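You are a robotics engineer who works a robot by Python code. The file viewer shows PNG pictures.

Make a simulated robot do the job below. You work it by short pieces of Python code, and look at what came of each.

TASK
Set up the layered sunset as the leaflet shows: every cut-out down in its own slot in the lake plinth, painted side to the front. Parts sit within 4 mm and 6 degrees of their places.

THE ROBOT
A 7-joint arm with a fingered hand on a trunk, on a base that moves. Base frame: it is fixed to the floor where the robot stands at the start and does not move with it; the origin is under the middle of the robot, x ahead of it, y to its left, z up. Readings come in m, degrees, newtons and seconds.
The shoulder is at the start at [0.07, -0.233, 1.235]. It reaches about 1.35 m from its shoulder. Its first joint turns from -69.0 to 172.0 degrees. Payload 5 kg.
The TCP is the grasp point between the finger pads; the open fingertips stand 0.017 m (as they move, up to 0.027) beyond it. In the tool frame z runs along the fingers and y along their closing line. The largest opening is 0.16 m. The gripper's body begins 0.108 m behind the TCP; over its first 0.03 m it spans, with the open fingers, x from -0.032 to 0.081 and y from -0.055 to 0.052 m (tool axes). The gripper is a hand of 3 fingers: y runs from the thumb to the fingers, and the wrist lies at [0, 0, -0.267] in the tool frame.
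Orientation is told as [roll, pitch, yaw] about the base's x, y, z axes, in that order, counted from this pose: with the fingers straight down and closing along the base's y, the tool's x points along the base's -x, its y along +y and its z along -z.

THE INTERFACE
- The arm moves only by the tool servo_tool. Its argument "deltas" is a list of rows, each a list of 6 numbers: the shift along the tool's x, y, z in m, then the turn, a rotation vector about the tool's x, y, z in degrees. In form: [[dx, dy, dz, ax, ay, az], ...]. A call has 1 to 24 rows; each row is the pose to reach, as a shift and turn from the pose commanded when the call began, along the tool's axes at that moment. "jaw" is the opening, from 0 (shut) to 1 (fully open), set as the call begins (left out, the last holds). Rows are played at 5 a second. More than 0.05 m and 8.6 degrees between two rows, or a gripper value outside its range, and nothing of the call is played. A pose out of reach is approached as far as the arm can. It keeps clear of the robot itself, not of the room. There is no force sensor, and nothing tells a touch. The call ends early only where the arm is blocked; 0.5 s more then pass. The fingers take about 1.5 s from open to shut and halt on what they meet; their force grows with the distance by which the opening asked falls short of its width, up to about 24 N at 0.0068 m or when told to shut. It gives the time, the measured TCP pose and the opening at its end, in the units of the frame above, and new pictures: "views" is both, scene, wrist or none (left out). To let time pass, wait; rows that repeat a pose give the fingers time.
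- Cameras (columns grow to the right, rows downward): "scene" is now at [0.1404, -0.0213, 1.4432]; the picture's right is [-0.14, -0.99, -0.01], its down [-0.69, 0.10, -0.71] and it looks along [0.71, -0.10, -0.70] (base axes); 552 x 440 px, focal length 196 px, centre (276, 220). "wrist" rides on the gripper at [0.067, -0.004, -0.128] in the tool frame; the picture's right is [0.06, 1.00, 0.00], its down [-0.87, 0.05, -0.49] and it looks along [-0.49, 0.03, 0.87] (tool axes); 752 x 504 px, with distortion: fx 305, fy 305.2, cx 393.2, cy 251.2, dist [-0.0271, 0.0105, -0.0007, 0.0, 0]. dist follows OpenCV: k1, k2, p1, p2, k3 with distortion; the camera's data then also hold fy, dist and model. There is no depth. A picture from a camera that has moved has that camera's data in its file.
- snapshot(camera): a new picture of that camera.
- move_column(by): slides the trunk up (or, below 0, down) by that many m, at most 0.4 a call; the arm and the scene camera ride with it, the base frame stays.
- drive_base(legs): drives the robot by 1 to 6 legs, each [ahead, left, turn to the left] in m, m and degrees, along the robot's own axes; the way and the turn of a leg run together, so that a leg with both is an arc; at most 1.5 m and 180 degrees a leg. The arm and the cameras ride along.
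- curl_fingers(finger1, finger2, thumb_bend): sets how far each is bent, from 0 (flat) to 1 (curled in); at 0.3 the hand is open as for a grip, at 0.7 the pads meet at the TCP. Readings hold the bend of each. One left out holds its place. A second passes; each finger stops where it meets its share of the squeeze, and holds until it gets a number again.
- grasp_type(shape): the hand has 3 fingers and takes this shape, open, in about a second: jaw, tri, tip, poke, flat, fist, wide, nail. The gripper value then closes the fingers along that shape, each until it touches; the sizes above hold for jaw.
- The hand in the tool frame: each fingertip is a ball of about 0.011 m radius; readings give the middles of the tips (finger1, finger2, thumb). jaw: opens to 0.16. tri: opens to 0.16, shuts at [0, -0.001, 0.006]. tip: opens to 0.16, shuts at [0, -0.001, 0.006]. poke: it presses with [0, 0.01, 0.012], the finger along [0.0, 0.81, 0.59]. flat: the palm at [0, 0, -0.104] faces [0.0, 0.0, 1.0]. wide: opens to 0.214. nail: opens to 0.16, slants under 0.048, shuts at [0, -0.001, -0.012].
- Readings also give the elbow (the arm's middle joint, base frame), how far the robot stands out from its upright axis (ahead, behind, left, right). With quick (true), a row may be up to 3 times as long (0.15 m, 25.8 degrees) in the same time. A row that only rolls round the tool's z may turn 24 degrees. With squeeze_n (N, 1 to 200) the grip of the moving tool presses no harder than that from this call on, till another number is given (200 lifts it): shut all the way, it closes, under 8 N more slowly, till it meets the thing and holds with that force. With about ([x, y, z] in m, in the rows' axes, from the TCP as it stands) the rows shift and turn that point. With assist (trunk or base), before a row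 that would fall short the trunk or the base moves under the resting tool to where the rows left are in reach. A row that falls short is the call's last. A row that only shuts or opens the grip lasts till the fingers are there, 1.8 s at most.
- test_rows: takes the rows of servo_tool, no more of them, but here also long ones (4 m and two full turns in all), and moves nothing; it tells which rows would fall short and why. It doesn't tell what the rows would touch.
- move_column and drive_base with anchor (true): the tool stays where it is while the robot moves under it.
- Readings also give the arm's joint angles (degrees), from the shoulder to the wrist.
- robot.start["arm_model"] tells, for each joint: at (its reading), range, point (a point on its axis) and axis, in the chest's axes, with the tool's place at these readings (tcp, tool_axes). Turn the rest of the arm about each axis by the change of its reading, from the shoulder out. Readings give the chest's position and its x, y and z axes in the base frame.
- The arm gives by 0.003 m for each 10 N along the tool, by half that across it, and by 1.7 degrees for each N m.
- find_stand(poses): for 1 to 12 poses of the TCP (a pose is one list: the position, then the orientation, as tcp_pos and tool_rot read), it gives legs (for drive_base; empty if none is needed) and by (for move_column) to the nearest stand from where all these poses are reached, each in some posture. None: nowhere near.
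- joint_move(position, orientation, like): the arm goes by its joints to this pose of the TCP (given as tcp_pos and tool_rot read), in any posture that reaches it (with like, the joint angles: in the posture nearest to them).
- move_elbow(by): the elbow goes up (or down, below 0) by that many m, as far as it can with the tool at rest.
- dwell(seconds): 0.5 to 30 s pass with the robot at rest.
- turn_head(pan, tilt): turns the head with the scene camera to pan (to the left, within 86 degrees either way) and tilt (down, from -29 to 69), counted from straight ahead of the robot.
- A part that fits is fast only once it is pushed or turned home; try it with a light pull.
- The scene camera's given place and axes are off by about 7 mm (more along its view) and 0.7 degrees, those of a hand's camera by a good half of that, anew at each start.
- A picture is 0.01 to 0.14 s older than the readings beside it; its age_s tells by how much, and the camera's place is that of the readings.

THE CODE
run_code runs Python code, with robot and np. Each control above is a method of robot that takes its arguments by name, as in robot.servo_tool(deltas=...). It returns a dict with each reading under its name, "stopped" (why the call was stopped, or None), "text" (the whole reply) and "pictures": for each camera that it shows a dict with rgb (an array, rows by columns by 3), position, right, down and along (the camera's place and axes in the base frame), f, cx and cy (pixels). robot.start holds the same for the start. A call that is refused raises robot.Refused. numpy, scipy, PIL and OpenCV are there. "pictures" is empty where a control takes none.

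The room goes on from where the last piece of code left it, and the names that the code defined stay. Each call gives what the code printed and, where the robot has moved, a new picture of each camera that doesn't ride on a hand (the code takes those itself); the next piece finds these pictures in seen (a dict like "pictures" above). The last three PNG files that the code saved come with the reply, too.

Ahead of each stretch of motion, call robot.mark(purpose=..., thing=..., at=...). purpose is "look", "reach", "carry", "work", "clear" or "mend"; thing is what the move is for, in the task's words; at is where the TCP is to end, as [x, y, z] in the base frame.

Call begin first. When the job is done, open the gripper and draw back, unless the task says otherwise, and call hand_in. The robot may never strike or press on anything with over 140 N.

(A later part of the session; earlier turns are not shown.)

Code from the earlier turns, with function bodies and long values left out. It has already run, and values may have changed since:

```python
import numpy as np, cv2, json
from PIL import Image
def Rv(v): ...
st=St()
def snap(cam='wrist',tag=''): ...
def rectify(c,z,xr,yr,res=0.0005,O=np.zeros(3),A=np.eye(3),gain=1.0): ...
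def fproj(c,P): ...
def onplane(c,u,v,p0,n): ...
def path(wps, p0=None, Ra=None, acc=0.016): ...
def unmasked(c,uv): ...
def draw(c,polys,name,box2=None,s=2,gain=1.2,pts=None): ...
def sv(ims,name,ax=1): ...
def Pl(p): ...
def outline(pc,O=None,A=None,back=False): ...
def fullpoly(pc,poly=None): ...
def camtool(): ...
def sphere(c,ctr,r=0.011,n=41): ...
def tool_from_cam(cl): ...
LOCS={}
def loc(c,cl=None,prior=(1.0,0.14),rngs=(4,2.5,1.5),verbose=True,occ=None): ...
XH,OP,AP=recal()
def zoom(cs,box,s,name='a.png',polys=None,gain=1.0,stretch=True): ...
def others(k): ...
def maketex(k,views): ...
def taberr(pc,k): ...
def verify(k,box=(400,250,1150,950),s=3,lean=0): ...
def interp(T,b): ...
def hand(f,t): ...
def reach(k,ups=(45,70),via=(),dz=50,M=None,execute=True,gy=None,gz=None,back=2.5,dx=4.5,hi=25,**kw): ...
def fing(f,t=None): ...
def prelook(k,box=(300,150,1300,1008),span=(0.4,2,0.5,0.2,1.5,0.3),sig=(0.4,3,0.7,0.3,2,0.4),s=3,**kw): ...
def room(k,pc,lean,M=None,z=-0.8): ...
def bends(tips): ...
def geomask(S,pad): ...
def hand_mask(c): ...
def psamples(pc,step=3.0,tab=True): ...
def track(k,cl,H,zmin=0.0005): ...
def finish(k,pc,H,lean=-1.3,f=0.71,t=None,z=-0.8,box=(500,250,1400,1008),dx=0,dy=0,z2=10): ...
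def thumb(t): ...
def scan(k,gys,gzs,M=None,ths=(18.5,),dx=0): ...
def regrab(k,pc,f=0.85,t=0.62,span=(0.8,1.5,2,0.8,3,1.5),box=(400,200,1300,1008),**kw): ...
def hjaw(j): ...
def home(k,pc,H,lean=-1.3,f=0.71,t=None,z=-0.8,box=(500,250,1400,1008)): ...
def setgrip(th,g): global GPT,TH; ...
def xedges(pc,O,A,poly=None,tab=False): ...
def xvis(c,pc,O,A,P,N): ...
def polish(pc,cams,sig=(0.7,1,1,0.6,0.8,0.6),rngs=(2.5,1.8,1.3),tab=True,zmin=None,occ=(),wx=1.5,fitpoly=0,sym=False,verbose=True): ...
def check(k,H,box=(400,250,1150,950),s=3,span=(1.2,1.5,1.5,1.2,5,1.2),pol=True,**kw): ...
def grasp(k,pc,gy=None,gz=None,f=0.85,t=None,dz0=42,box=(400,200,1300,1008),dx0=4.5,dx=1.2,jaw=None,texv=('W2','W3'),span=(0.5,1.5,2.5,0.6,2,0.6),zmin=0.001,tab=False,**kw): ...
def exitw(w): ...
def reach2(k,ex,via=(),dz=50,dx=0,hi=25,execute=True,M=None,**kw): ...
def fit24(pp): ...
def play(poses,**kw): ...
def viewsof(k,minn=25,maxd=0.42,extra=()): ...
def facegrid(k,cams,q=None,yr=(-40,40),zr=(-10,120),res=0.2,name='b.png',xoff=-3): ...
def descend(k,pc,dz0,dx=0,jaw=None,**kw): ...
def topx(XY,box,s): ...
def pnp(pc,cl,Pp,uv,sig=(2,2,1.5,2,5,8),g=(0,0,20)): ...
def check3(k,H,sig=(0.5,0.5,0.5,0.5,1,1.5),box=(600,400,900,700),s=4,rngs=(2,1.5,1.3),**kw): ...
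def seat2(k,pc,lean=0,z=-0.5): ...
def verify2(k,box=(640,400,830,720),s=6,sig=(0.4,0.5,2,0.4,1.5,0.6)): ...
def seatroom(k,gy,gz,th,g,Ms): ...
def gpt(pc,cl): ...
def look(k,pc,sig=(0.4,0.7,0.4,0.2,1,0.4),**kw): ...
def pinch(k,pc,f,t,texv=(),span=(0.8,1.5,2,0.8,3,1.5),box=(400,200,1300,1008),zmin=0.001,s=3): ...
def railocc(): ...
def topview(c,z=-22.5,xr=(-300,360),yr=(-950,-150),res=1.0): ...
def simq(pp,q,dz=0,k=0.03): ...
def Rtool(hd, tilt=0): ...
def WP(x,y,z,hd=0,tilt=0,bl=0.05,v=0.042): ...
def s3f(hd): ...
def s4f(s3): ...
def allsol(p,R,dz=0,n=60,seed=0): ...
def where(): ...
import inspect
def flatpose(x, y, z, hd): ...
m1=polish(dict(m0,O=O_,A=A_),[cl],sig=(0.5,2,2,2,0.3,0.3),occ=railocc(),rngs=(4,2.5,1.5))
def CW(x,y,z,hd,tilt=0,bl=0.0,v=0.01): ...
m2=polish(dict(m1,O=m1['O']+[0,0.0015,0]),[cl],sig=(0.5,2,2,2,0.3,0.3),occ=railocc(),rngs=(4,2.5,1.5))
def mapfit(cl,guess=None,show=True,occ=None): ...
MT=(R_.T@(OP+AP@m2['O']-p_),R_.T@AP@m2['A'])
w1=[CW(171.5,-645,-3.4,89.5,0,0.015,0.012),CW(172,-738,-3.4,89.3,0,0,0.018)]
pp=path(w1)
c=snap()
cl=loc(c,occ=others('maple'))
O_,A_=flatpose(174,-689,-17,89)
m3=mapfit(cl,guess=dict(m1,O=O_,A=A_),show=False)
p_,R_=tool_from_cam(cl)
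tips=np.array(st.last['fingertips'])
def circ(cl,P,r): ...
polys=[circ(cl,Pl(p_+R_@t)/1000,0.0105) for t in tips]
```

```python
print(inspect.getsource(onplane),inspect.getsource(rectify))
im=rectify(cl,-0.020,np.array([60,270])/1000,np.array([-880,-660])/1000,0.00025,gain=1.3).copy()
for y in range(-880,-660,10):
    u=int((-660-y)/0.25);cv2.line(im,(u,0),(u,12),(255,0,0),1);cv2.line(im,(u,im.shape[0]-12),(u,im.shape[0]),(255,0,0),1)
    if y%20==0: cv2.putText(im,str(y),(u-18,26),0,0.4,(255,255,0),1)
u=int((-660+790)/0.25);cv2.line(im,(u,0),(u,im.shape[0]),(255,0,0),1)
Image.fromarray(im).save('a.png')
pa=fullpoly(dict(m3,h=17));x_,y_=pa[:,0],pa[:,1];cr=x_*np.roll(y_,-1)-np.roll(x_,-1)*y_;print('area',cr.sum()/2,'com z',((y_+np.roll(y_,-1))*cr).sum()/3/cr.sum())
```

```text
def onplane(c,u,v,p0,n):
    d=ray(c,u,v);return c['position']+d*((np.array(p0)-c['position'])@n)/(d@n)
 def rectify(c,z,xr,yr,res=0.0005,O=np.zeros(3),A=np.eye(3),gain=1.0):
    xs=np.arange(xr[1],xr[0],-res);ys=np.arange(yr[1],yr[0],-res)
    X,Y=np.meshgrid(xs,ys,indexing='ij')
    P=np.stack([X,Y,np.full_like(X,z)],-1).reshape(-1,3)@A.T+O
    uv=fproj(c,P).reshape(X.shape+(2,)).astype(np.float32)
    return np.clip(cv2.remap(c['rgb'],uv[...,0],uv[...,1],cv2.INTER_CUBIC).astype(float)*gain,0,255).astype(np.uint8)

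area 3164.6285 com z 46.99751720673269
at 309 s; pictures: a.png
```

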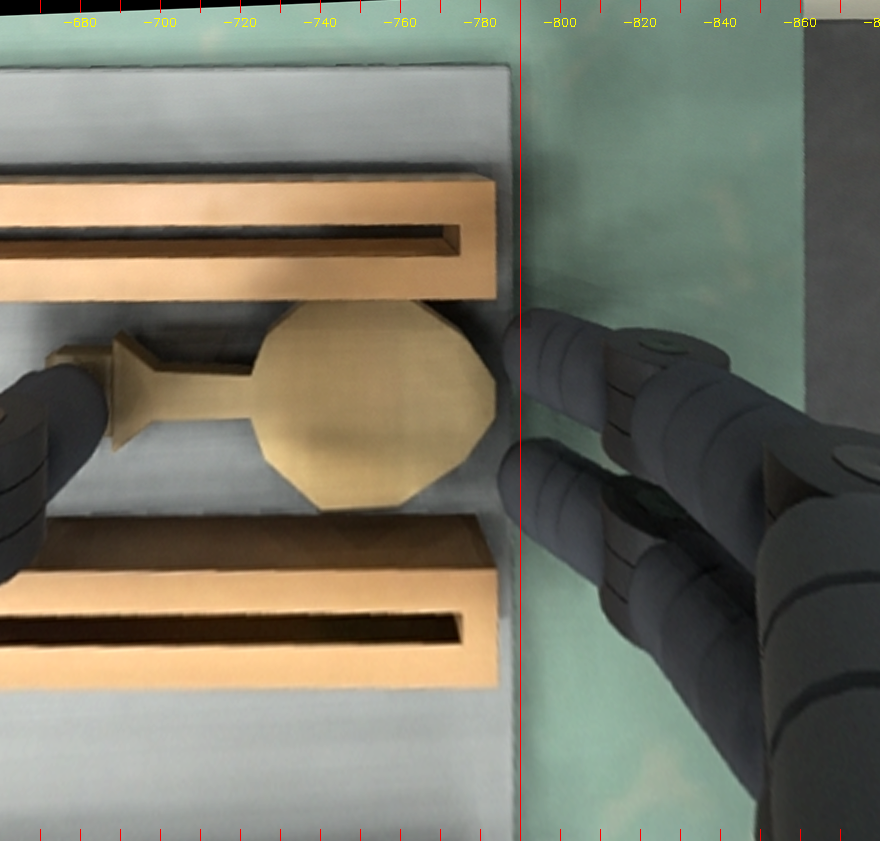

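```python
p_,R_=tool_from_cam(cl);MT=(R_.T@(OP+AP@m3['O']-p_),R_.T@AP@m3['A'])
pp=path([CW(172,-799,-3.8,89.3,0,0,0.012)])
play(pp)
c=snap();cl=loc(c,occ=others('maple'))
m4=mapfit(cl)
print(st.last['joint angles'])
```

```text
t 310.9 p [ 0.8727 -0.574   0.8775] err mm [ 1.2  1.8 -0.1] deg [0.54 0.1  0.31] w 0.0874
loc n 0 150 med 0.143 x [-1.04  1.56  0.5  -0.11  0.11  0.23]
polish n [(110, 11)] med 0.15 x [-0.23  0.25  1.4  -0.04  0.48 -0.14] O [ 173.8 -753.7  -17.8] rot [ 68.78 -68.57  68.98]
tcp [ 173.  -799.5   -1.7] tips z [np.float64(-8.4), np.float64(-8.3), np.float64(-6.3)] tips in piece [[8.4, -14.6, 101.6], [8.2, 15.8, 99.3], [11.7, -0.0, -10.1]] hd 89.7 COM [ 173.5 -800.7  -17.3] 0.0874
[84.6, 42.1, -136.4, 39.5, -49.3, 33.2, -173.5]
at 311 s; pictures: scene, a.png
```

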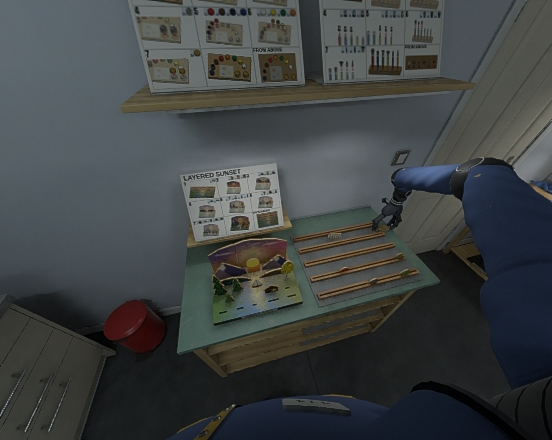

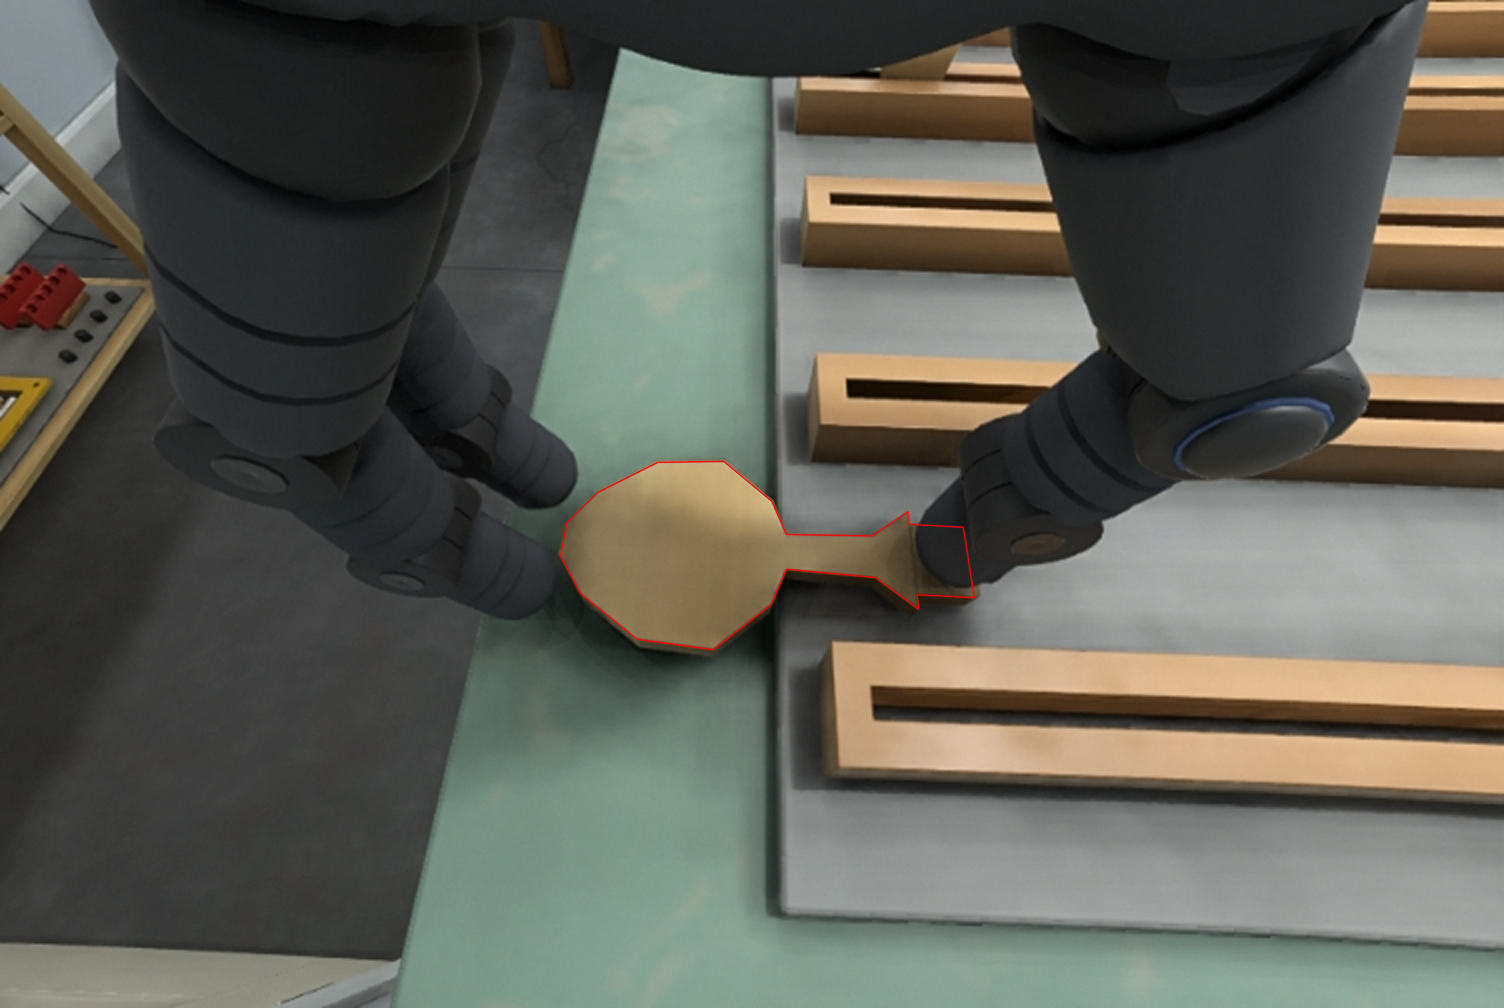

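```python
robot.mark(purpose='mend',thing='maple tree cut-out',at=list(map(float,CW(173.6,-789,-7.5,89.3)[0])))
play([CW(172,-799,-1,89.3)[:2],CW(172,-798,2,89.3,0.5)[:2]])
c=snap();cl=loc(c,occ=others('maple'))
g=dict(m4);g['O'],g['A']=m4['O']+[0,0,0.002],m4['A']@Rv([0,-3,0])
print(np.round(g['A'][:,2],3))
m5=polish(g,[cl],sig=(1.5,2,2,2,2,0.5),occ=railocc(),rngs=(4,2.5,1.5))
m5=mapfit(cl,guess=m5,show=False);print(np.round(m5['A'][:,2],3))
draw(cl,[outline(m5,back=True)],'a.png',box2=(420,400,1120,720),s=5)
```

```text
t 312.5 p [ 0.8708 -0.5714  0.8815] err mm [-0.6  3.4 -1.9] deg [-0.07  0.14  0.31] w 0.0873
loc n 0 177 med 0.133 x [-0.5   1.4   0.84 -0.02  0.13  0.15]
[-0.006 -0.999 -0.041]
polish n [(104, 7)] med 0.14 x [0.25 0.3  1.75 0.14 0.14 0.08] O [ 173.5 -755.4  -15.7] rot [ 70.93 -70.68  67.76]
polish n [(110, 7)] med 0.15 x [-0.1   0.05  0.12 -0.05 -0.1  -0.08] O [ 173.4 -755.6  -15.8] rot [ 71.01 -70.71  67.62]
tcp [ 172.1 -798.8    3.1] tips z [np.float64(-3.3), np.float64(-3.3), np.float64(-1.7)] tips in piece [[16.5, -13.8, 98.4], [16.2, 16.6, 96.0], [13.6, 0.5, -13.4]] hd 89.7 COM [ 173.2 -802.5  -17.7] 0.0873
[-0.005 -0.999 -0.04 ]
at 313 s; pictures: scene, a.png
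```

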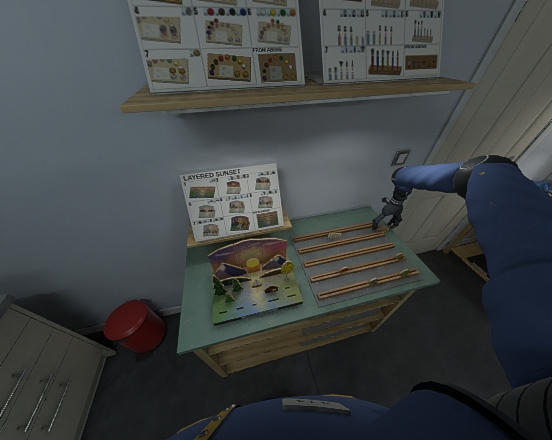

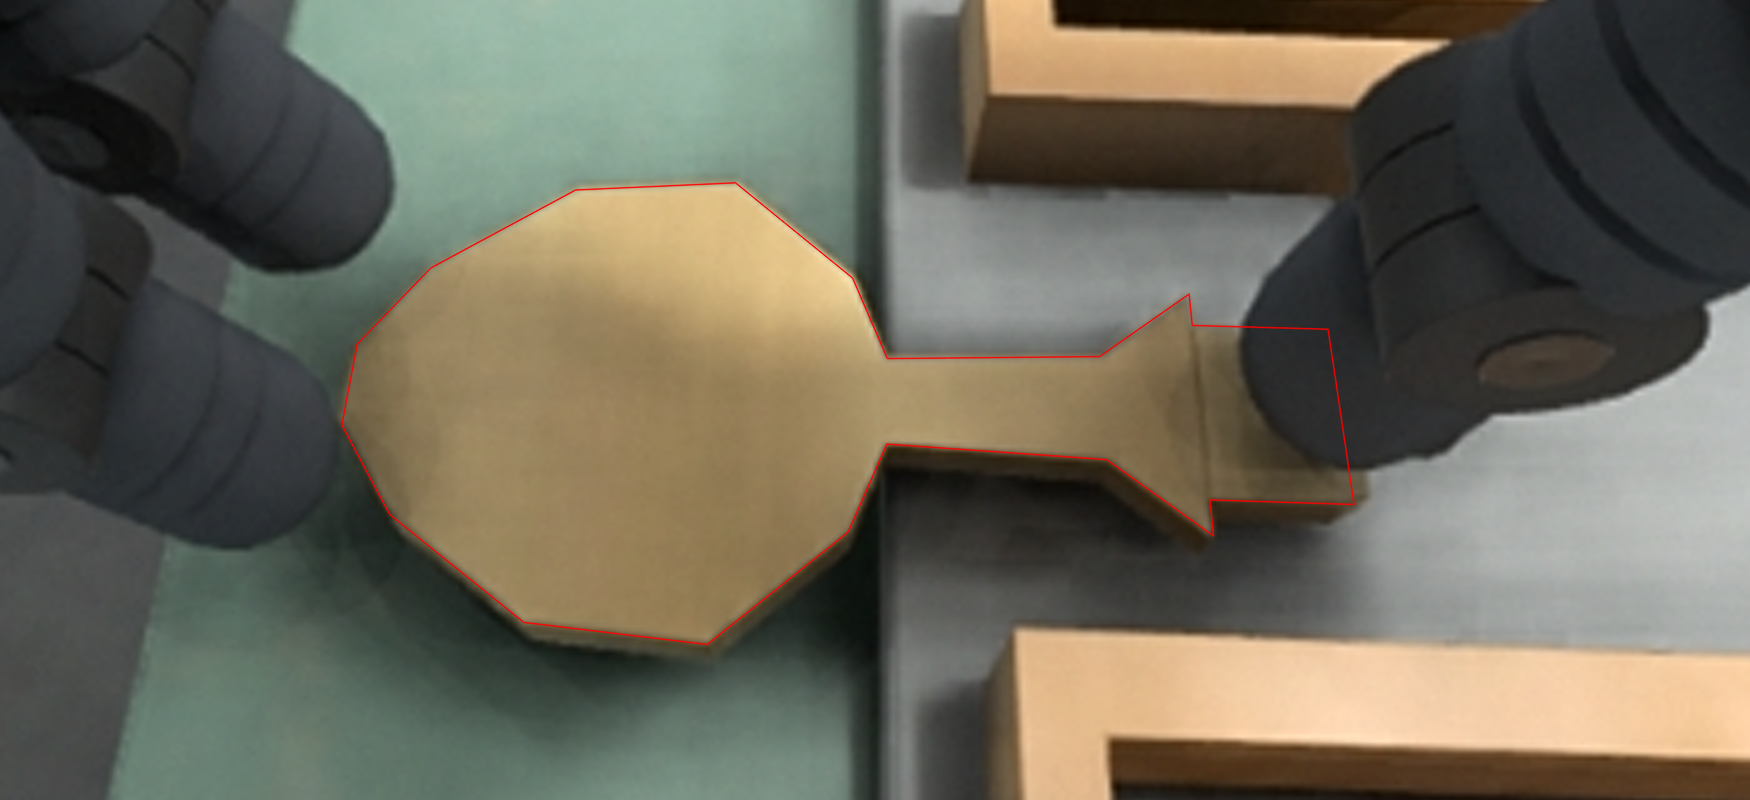

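```python
pp=[CW(172.6,-794,2,89.5,0.7)[:2],CW(172.9,-791,0.5,89.5,0.9)[:2]]+[CW(172.9,-790.7,z,89.5,0.9)[:2] for z in (-2.5,-5.5,-7.6,-8.5,-8.5)]
play(pp,jaw=0.71,squeeze_n=4)
c=snap();cl=loc(c,occ=others('maple'))
m6=mapfit(cl,guess=m5,show=False);print(np.round(m6['A'][:,2],3),st.last['fingertips'],st.last['joint angles'])
draw(cl,[outline(m6,back=True)],'a.png',box2=(380,400,1160,720),s=5)
```

```text
t 314.0 p [ 0.8705 -0.565   0.8744] err mm [-1.1  2.5  1.5] deg [ 0.26 -0.13  0.11] w 0.1112
loc n 0 146 med 0.136 x [-1.64  0.94  0.71  0.03  0.14  0.2 ]
polish n [(141, 16)] med 0.2 x [ 0.93  0.85  0.27  0.69 -3.41  0.12] O [ 172.6 -755.9  -14.8] rot [ 73.94 -72.99  66.53]
tcp [ 172.1 -791.2   -6.2] tips z [np.float64(-13.5), np.float64(-13.1), np.float64(-9.8)] tips in piece [[11.6, -13.4, 102.1], [11.8, 17.8, 101.6], [1.6, 0.1, -34.0]] hd 90.4 COM [ 172.9 -802.6  -19.5] 0.1112
[ 0.007 -0.995 -0.099] [[0.0153, 0.0672, 0.0063], [-0.0159, 0.0673, 0.0057], [-0.0005, -0.069, 0.0047]] [84.7, 42.4, -136.2, 40.8, -48.8, 32.7, -172.7]
at 314 s; pictures: scene, a.png
```

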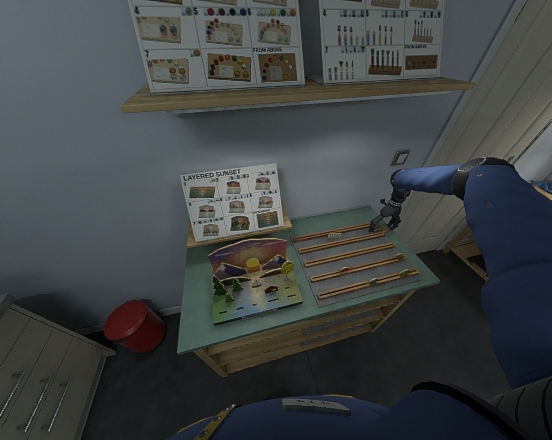

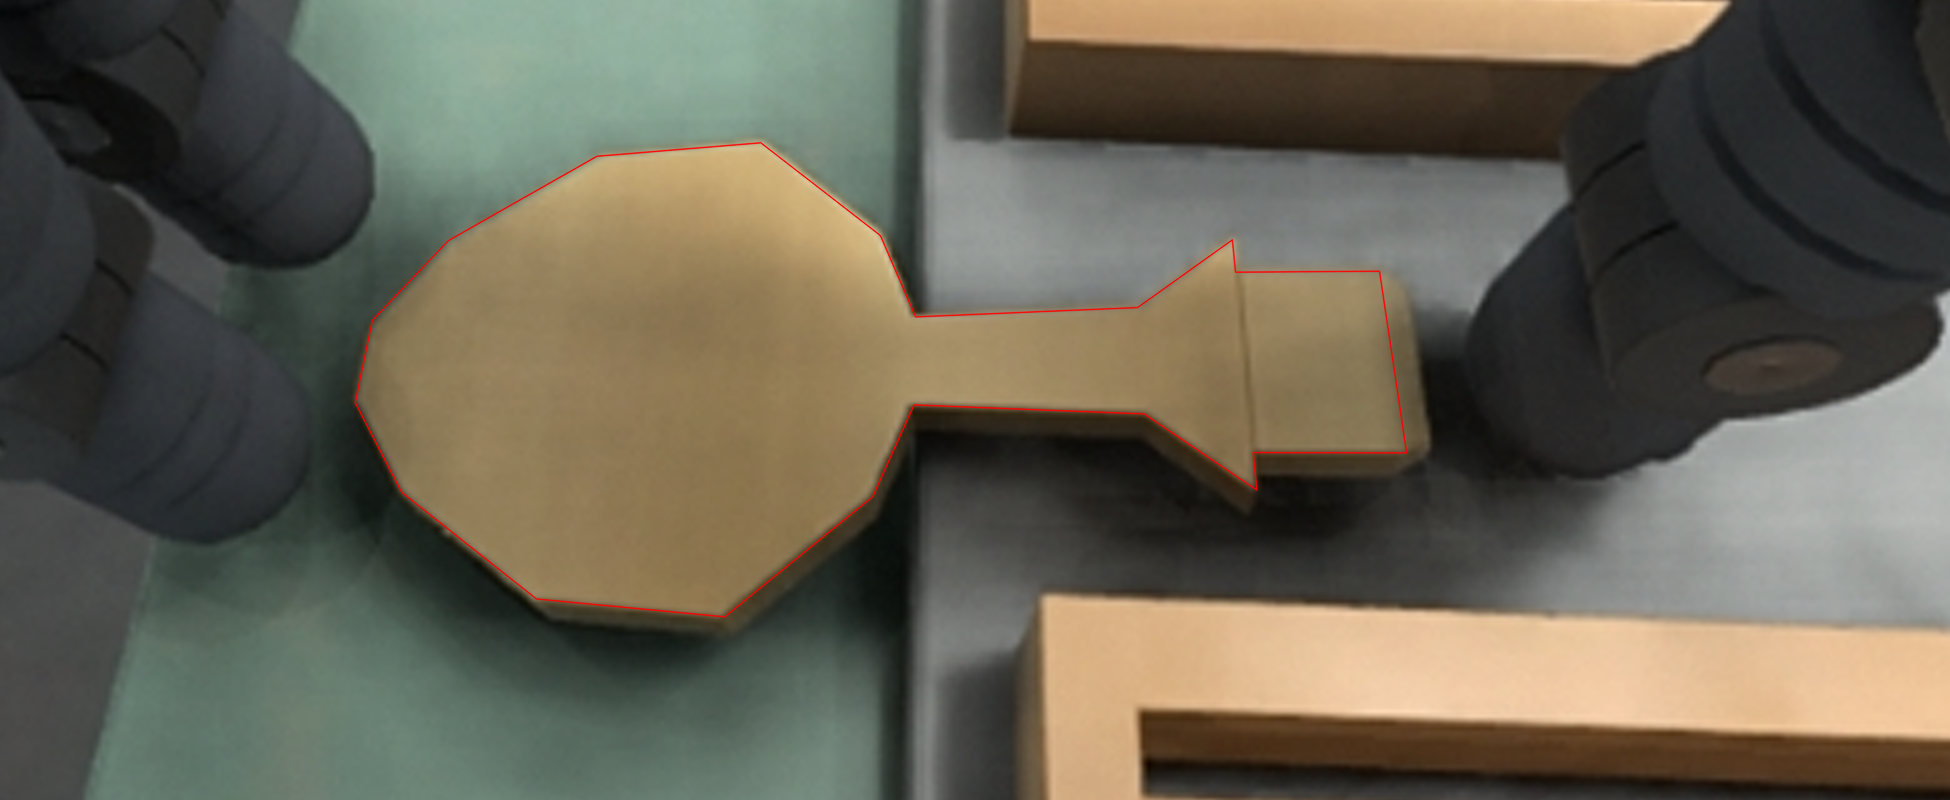

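```python
ids=sorted(LOCS.keys(),key=lambda i:int(''.join(ch for ch in str(i) if ch.isdigit()) or 0))[-12:]
for i in ids: print(i,np.round(LOCS[i]['position']*1000))
def edge_y(c,z,xs,y0=-885,y1=-845):
    out=[]
    for x in xs:
        ys=np.arange(y0,y1,0.1);P=np.c_[np.full(len(ys),x),ys,np.full(len(ys),z)]/1000
        uv=fproj(c,P).astype(np.float32)
        if uv.min()<2 or uv[:,0].max()>749 or uv[:,1].max()>501: out.append(np.nan);continue
        v=cv2.remap(c['rgb'].astype(np.float32),uv[None,:,0],uv[None,:,1],cv2.INTER_CUBIC)[0];g=v[:,1]
        g=cv2.GaussianBlur(g[None],(0,0),3)[0];d=np.gradient(g);j=d.argmax();out.append(ys[j] if d[j]>1 else np.nan)
    return np.array(out)
for z in (-20,-23,-26,-29):
    print(z,[np.round(np.nanmedian(edge_y(LOCS[i],z,np.arange(215,250,3))),1) for i in ids])
```

```text
110 [ 243. -621.  200.]
111 [ 242. -622.  152.]
112 [ 244. -619.  128.]
113 [ 244. -621.  128.]
114 [ 244. -621.  134.]
115 [ 244. -621.  134.]
116 [ 243. -615.  128.]
117 [ 243. -618.  129.]
118 [ 241. -741.  131.]
119 [ 242. -803.  131.]
120 [ 241. -802.  136.]
121 [ 241. -796.  126.]
code208:13: RuntimeWarning: All-NaN slice encountered
  print(z,[np.round(np.nanmedian(edge_y(LOCS[i],z,np.arange(215,250,3))),1) for i in ids])
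-20 [np.float64(nan), np.float64(nan), np.float64(nan), np.float64(nan), np.float64(nan), np.float64(nan), np.float64(nan), np.float64(nan), np.float64(-860.9), np.float64(-864.4), np.float64(-864.5), np.float64(-863.9)]
-23 [np.float64(nan), np.float64(nan), np.float64(nan), np.float64(nan), np.float64(nan), np.float64(nan), np.float64(nan), np.float64(nan), np.float64(-863.2), np.float64(-865.6), np.float64(-865.7), np.float64(-865.3)]
-26 [np.float64(nan), np.float64(nan), np.float64(nan), np.float64(nan), np.float64(nan), np.float64(nan), np.float64(nan), np.float64(nan), np.float64(-865.6), np.float64(-866.9), np.float64(-866.9), np.float64(-866.7)]
-29 [np.float64(nan), np.float64(nan), np.float64(nan), np.float64(nan), np.float64(nan), np.float64(nan), np.float64(nan), np.float64(nan), np.float64(-868.0), np.float64(-868.1), np.float64(-868.1), np.float64(-868.1)]
at 314 s; pictures: none, as the robot has not moved
```

```python
def sweep(c1,c2,xr,yr,zs=np.arange(-36,-15,1.)):
    out=[]
    for z in zs:
        a=[rectify(c,z/1000,np.array(xr)/1000,np.array(yr)/1000,0.0005).astype(np.float32) for c in (c1,c2)]
        a=[(v[...,0]/(v[...,1]+1)) for v in a];a=[cv2.GaussianBlur(v,(0,0),1.5)-cv2.GaussianBlur(v,(0,0),10) for v in a]
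        out.append(np.corrcoef(a[0].ravel(),a[1].ravel())[0,1])
    out=np.array(out);j=out.argmax();return zs[j],round(out[j],2)
print(sweep(LOCS[118],LOCS[121],(-90,60),(-858,-800)))
print(sweep(LOCS[118],LOCS[119],(-90,60),(-858,-800)))
print(sweep(LOCS[118],LOCS[121],(258,275),(-858,-680)))
print(sweep(LOCS[117],LOCS[121],(258,275),(-790,-640)))
print(sweep(LOCS[117],LOCS[118],(258,275),(-790,-600)))
# all earlier views that see the strip
P=np.array([[x,-830,-26] for x in (-150,-100,-50,0,50,100)])/1000
for i,c in LOCS.items():
    if ((P-c['position'])@c['along']).min()<0.03: continue
    uv=fproj(c,P);ok=(uv[:,0]>4)&(uv[:,0]<747)&(uv[:,1]>3)&(uv[:,1]<500)&unmasked(c,uv)
    if ok.sum()>=2 and np.linalg.norm(c['position']-P.mean(0))<0.45: print(i,np.round(c['position']*1000),ok.astype(int))
sv([rectify(LOCS[i],-0.027,np.array([-200,290])/1000,np.array([-900,-700])/1000,0.0005,gain=1.2) for i in (117,118,121)],'a.png')
```

```text
(np.float64(-31.0), np.float64(0.75))
(np.float64(-31.0), np.float64(0.73))
(np.float64(-36.0), np.float64(0.21))
(np.float64(-36.0), np.float64(0.15))
(np.float64(-36.0), np.float64(0.49))
3 [-186. -772.  364.] [1 1 1 1 1 1]
5 [-192. -616.  299.] [1 1 1 1 0 1]
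21 [ 164. -777.  327.] [0 0 0 1 1 1]
22 [ 164. -777.  278.] [0 0 0 0 1 1]
Traceback (most recent call last):
  File "code209", line 17, in <module>
    uv=fproj(c,P);ok=(uv[:,0]>4)&(uv[:,0]<747)&(uv[:,1]>3)&(uv[:,1]<500)&unmasked(c,uv)
                                                                         ~~~~~~~~^^^^^^
  File "code22", line 42, in unmasked
    if 'hm' not in c: c['hm']=hand_mask(c)
                              ~~~~~~~~~^^^
  File "code81", line 11, in hand_mask
    f,t=bends(c['tips']);F=interp(FT,f);T=interp(TT,t)
              ~^^^^^^^^
KeyError: 'tips'
at 314 s; pictures: none, as the robot has not moved
```

```python
zs=np.arange(-40,-15,1.)
for a,b,xr in [(3,118,(-90,60)),(3,121,(-90,60)),(5,118,(-90,40)),(3,5,(-180,0)),(21,118,(-10,60)),(21,121,(-10,60)),(3,21,(-10,100))]:
    print(a,b,sweep(LOCS[a],LOCS[b],xr,(-858,-800),zs))
sv([rectify(LOCS[i],-0.029,np.array([-220,270])/1000,np.array([-900,-700])/1000,0.0005,gain=1.2) for i in (3,5,118,121)],'a.png')
```

```text
3 118 (np.float64(-27.0), np.float64(0.48))
3 121 (np.float64(-27.0), np.float64(0.71))
5 118 (np.float64(-27.0), np.float64(0.11))
3 5 (np.float64(-27.0), np.float64(0.2))
21 118 (np.float64(-26.0), np.float64(0.15))
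21 121 (np.float64(-29.0), np.float64(0.08))
3 21 (np.float64(-29.0), np.float64(0.05))
at 314 s; pictures: a.png
```

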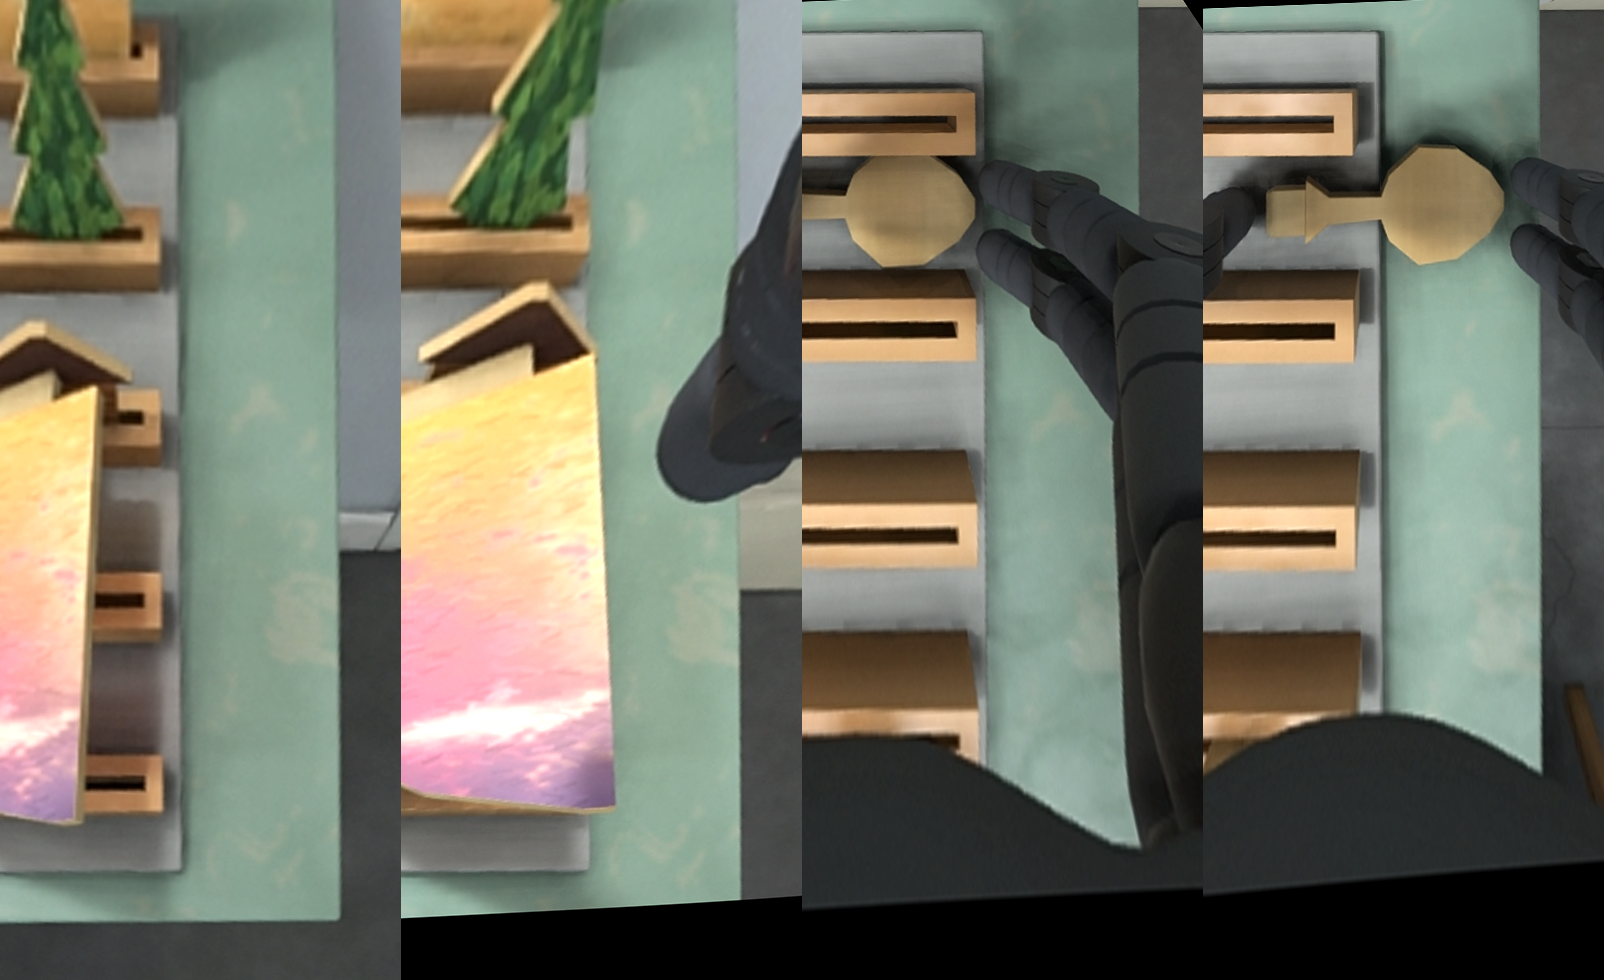

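```python
play([CW(172.9,-790.7,-9.3,89.6,2.3)[:2],CW(172.9,-790.7,-9.9,89.6,3.2)[:2]])
play([(st.p,st.R)]*5,jaw=0.53,squeeze_n=5)
c=snap();cl=loc(c,occ=others('maple'))
m7=mapfit(cl,guess=m6,show=False);print(np.round(m7['A'][:,2],3),st.last['fingertips'],st.last['joint angles'])
draw(cl,[outline(m7,back=True)],'a.png',box2=(380,400,1160,720),s=5)
```

```text
t 314.8 p [ 0.8693 -0.5651  0.8712] err mm [-2.3  2.4 -0.3] deg [-0.17  0.13 -0.19] w 0.1112
t 316.3 p [ 0.8714 -0.5655  0.8708] err mm [-0.2  2.  -0.7] deg [-0.06  0.04 -0.09] w 0.0936
loc n 0 158 med 0.14 x [-1.48  0.85  0.22 -0.06  0.11  0.19]
polish n [(125, 9)] med 0.2 x [ 0.97 -0.25 -0.34 -0.48 -0.58  0.21] O [ 172.8 -755.6  -13.9] rot [ 73.91 -73.78  66.01]
tcp [ 172.5 -792.2   -7.9] tips z [np.float64(-16.6), np.float64(-16.6), np.float64(-10.0)] tips in piece [[7.4, -14.2, 92.5], [7.3, 15.7, 92.2], [0.9, -0.4, -27.4]] hd 89.9 COM [ 172.8 -802.3  -19. ] 0.0936
[-0.001 -0.994 -0.109] [[0.015, 0.0564, 0.006], [-0.0149, 0.0564, 0.0059], [0.0001, -0.0635, 0.0052]] [83.7, 41.6, -136.7, 38.1, -48.3, 36.5, -173.4]
at 316 s; pictures: scene, a.png
```

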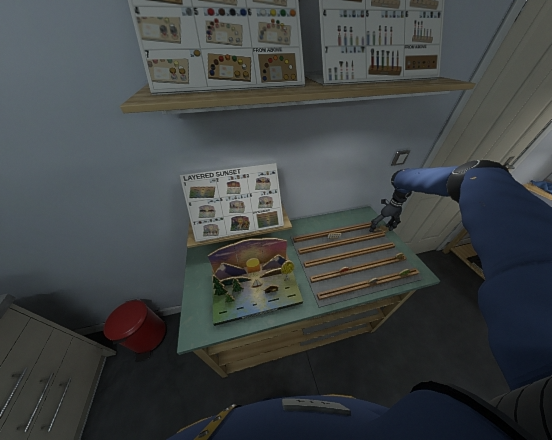

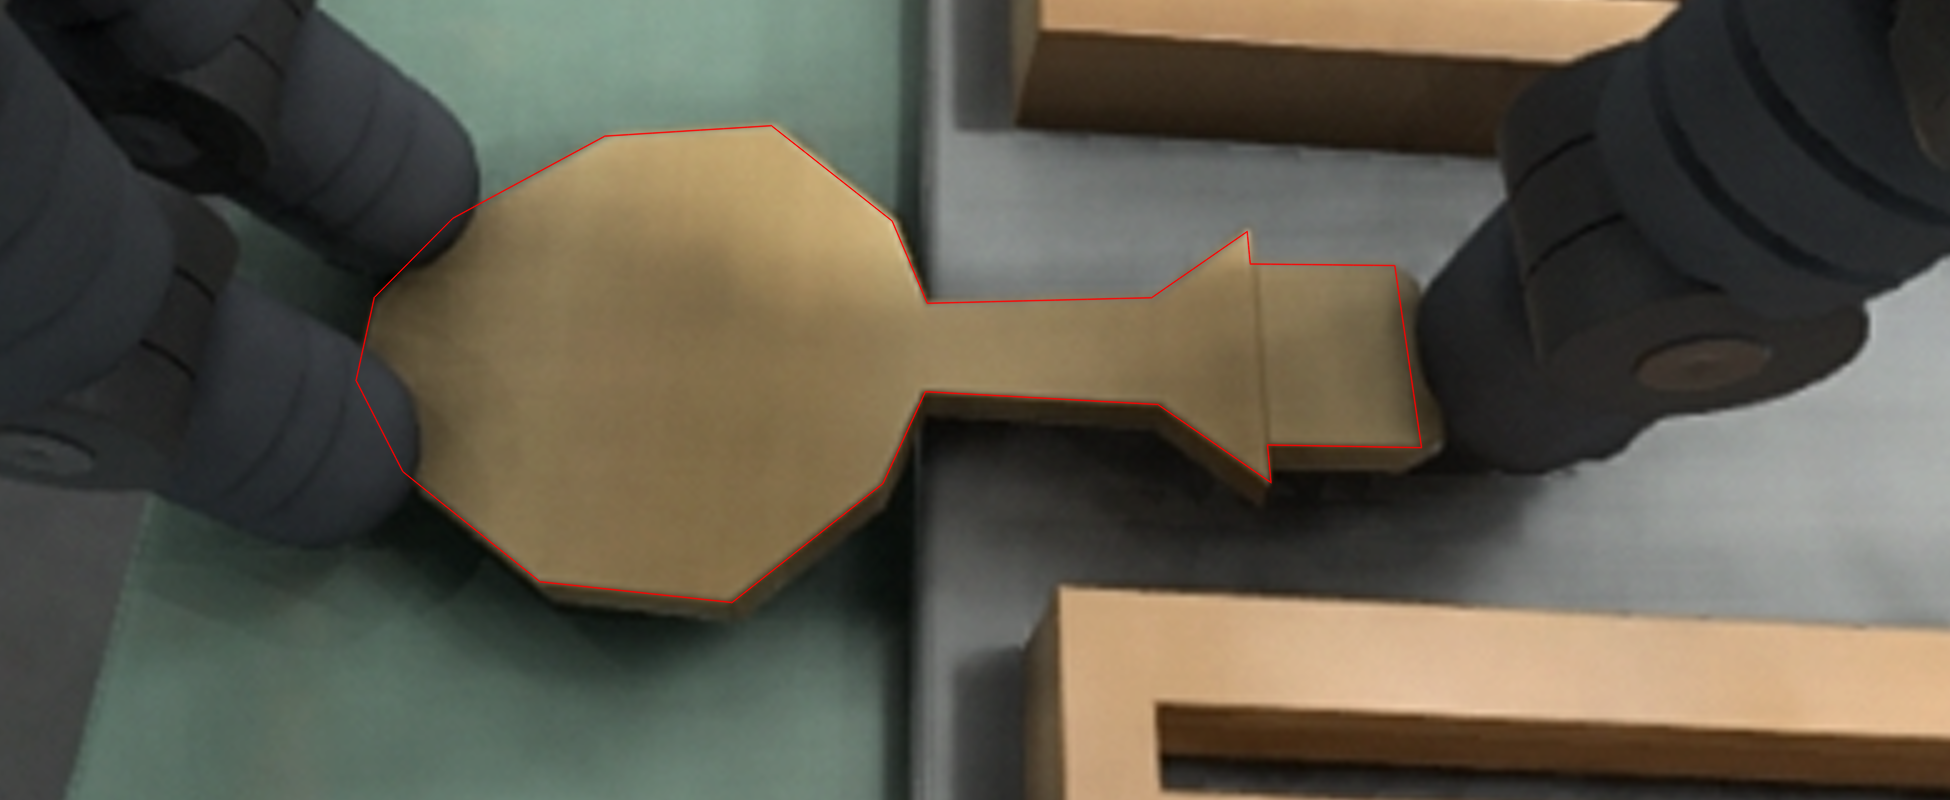

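```python
play([CW(172.9,-789.5,-10.2,89.6,3.4)[:2],CW(172.9,-788.6,-11.2,89.6,4.3)[:2],CW(172.9,-788.6,-11.7,89.6,4.8)[:2]],jaw=0.675)
play([(st.p,st.R)]*4,jaw=0.55,squeeze_n=5)
c=snap();cl=loc(c,occ=others('maple'))
m8=mapfit(cl,guess=m7,show=False);print(np.round(m8['A'][:,2],3),st.last['fingertips'],st.last['joint angles'])
draw(cl,[outline(m8,back=True)],'a.png',box2=(380,400,1160,720),s=5)
```

```text
t 317.4 p [ 0.8712 -0.5627  0.8734] err mm [-0.2  2.7  3.7] deg [-0.85 -0.04  0.01] w 0.1049
t 318.8 p [ 0.8709 -0.5651  0.8728] err mm [-0.5  0.3  3.1] deg [-0.85 -0.04  0.21] w 0.0972
loc n 0 167 med 0.149 x [-0.11  0.99  0.44 -0.08  0.13  0.12]
polish n [(89, 6)] med 0.17 x [0.98 0.21 0.24 1.41 1.13 0.39] O [ 172.6 -756.   -12.9] rot [ 73.91 -72.64  67.95]
tcp [ 173.1 -792.    -7.1] tips z [np.float64(-17.0), np.float64(-16.7), np.float64(-8.5)] tips in piece [[4.4, -12.6, 95.5], [4.8, 16.7, 94.2], [2.2, -1.5, -24.2]] hd 91.3 COM [ 173.7 -802.8  -17.1] 0.0972
[ 0.023 -0.996 -0.09 ] [[0.0148, 0.0596, 0.0063], [-0.0145, 0.0592, 0.0059], [0.0, -0.0597, 0.0051]] [83.5, 41.3, -137.4, 37.1, -47.9, 38.2, -173.4]
at 319 s; pictures: scene, a.png
```

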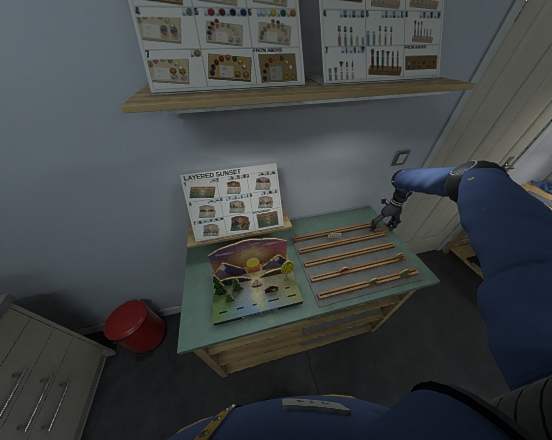

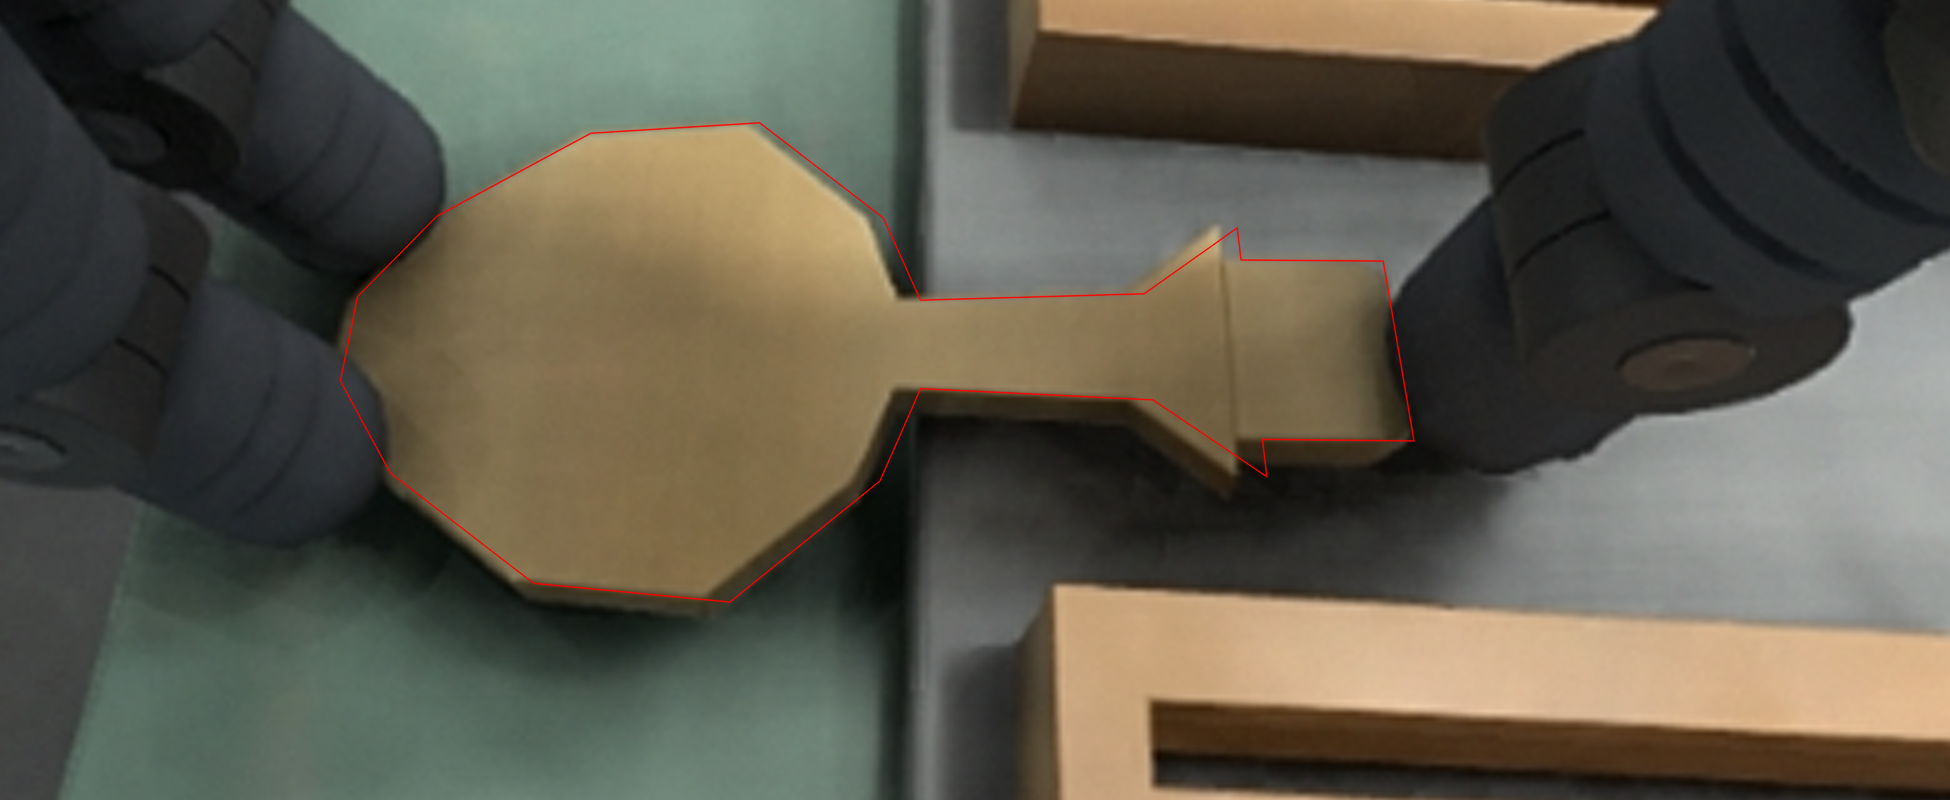

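```python
g=dict(m7,O=m7['O']+[0,-0.0025,0]);m8=mapfit(cl,guess=g,show=False);print(np.round(m8['A'][:,2],3))
p_,R_=tool_from_cam(cl);MT=(R_.T@(OP+AP@m8['O']-p_),R_.T@AP@m8['A'])
robot.mark(purpose='carry',thing='maple tree cut-out',at=list(map(float,CW(-170,-829,-10,0)[0])))
play([CW(172.9,-789.5,z,89.5,t)[:2] for z,t in ((-10,4.4),(-8,4.0),(-6,3.8),(-4,3.5),(-2,3.0))])
c=snap();cl=loc(c,occ=others('maple'))
m9=mapfit(cl,show=False);print(np.round(m9['A'][:,2],3),st.last['fingertips'],st.last['joint angles'])
draw(cl,[outline(m9,back=True)],'a.png',box2=(380,400,1160,720),s=5)
```

```text
polish n [(128, 10)] med 0.15 x [ 0.94  0.06 -0.02  0.39 -0.96  0.09] O [ 172.8 -758.2  -12.9] rot [ 74.84 -74.38  65.89]
tcp [ 173.1 -792.    -7.1] tips z [np.float64(-17.0), np.float64(-16.7), np.float64(-8.5)] tips in piece [[7.6, -14.2, 92.8], [7.8, 15.1, 92.1], [1.1, -0.9, -26.5]] hd 90.3 COM [ 173.  -804.8  -18.8] 0.0972
[ 0.005 -0.992 -0.126]
t 320.3 p [ 0.8699 -0.5652  0.8787] err mm [-1.5  1.1 -0.7] deg [ 0.05 -0.05 -0.09] w 0.0905
loc n 0 188 med 0.142 x [-2.02  1.46 -0.19 -0.07  0.12  0.21]
polish n [(124, 13)] med 0.19 x [ 0.19 -0.37  1.09  0.19 -1.86  0.27] O [ 172.6 -757.9   -6.6] rot [ 75.37 -75.6   65.49]
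tcp [ 172.4 -790.5   -0.4] tips z [np.float64(-10.0), np.float64(-9.2), np.float64(-2.5)] tips in piece [[9.3, -13.4, 87.4], [10.2, 16.3, 86.3], [0.2, -1.5, -27.0]] hd 90.2 COM [ 172.8 -804.4  -13.4] 0.0905
[ 0.003 -0.989 -0.146] [[0.0146, 0.0554, 0.0069], [-0.0151, 0.0549, 0.006], [0.0009, -0.0591, 0.005]] [85.0, 42.4, -137.0, 40.1, -48.4, 35.6, -172.7]
at 320 s; pictures: scene, a.png
```

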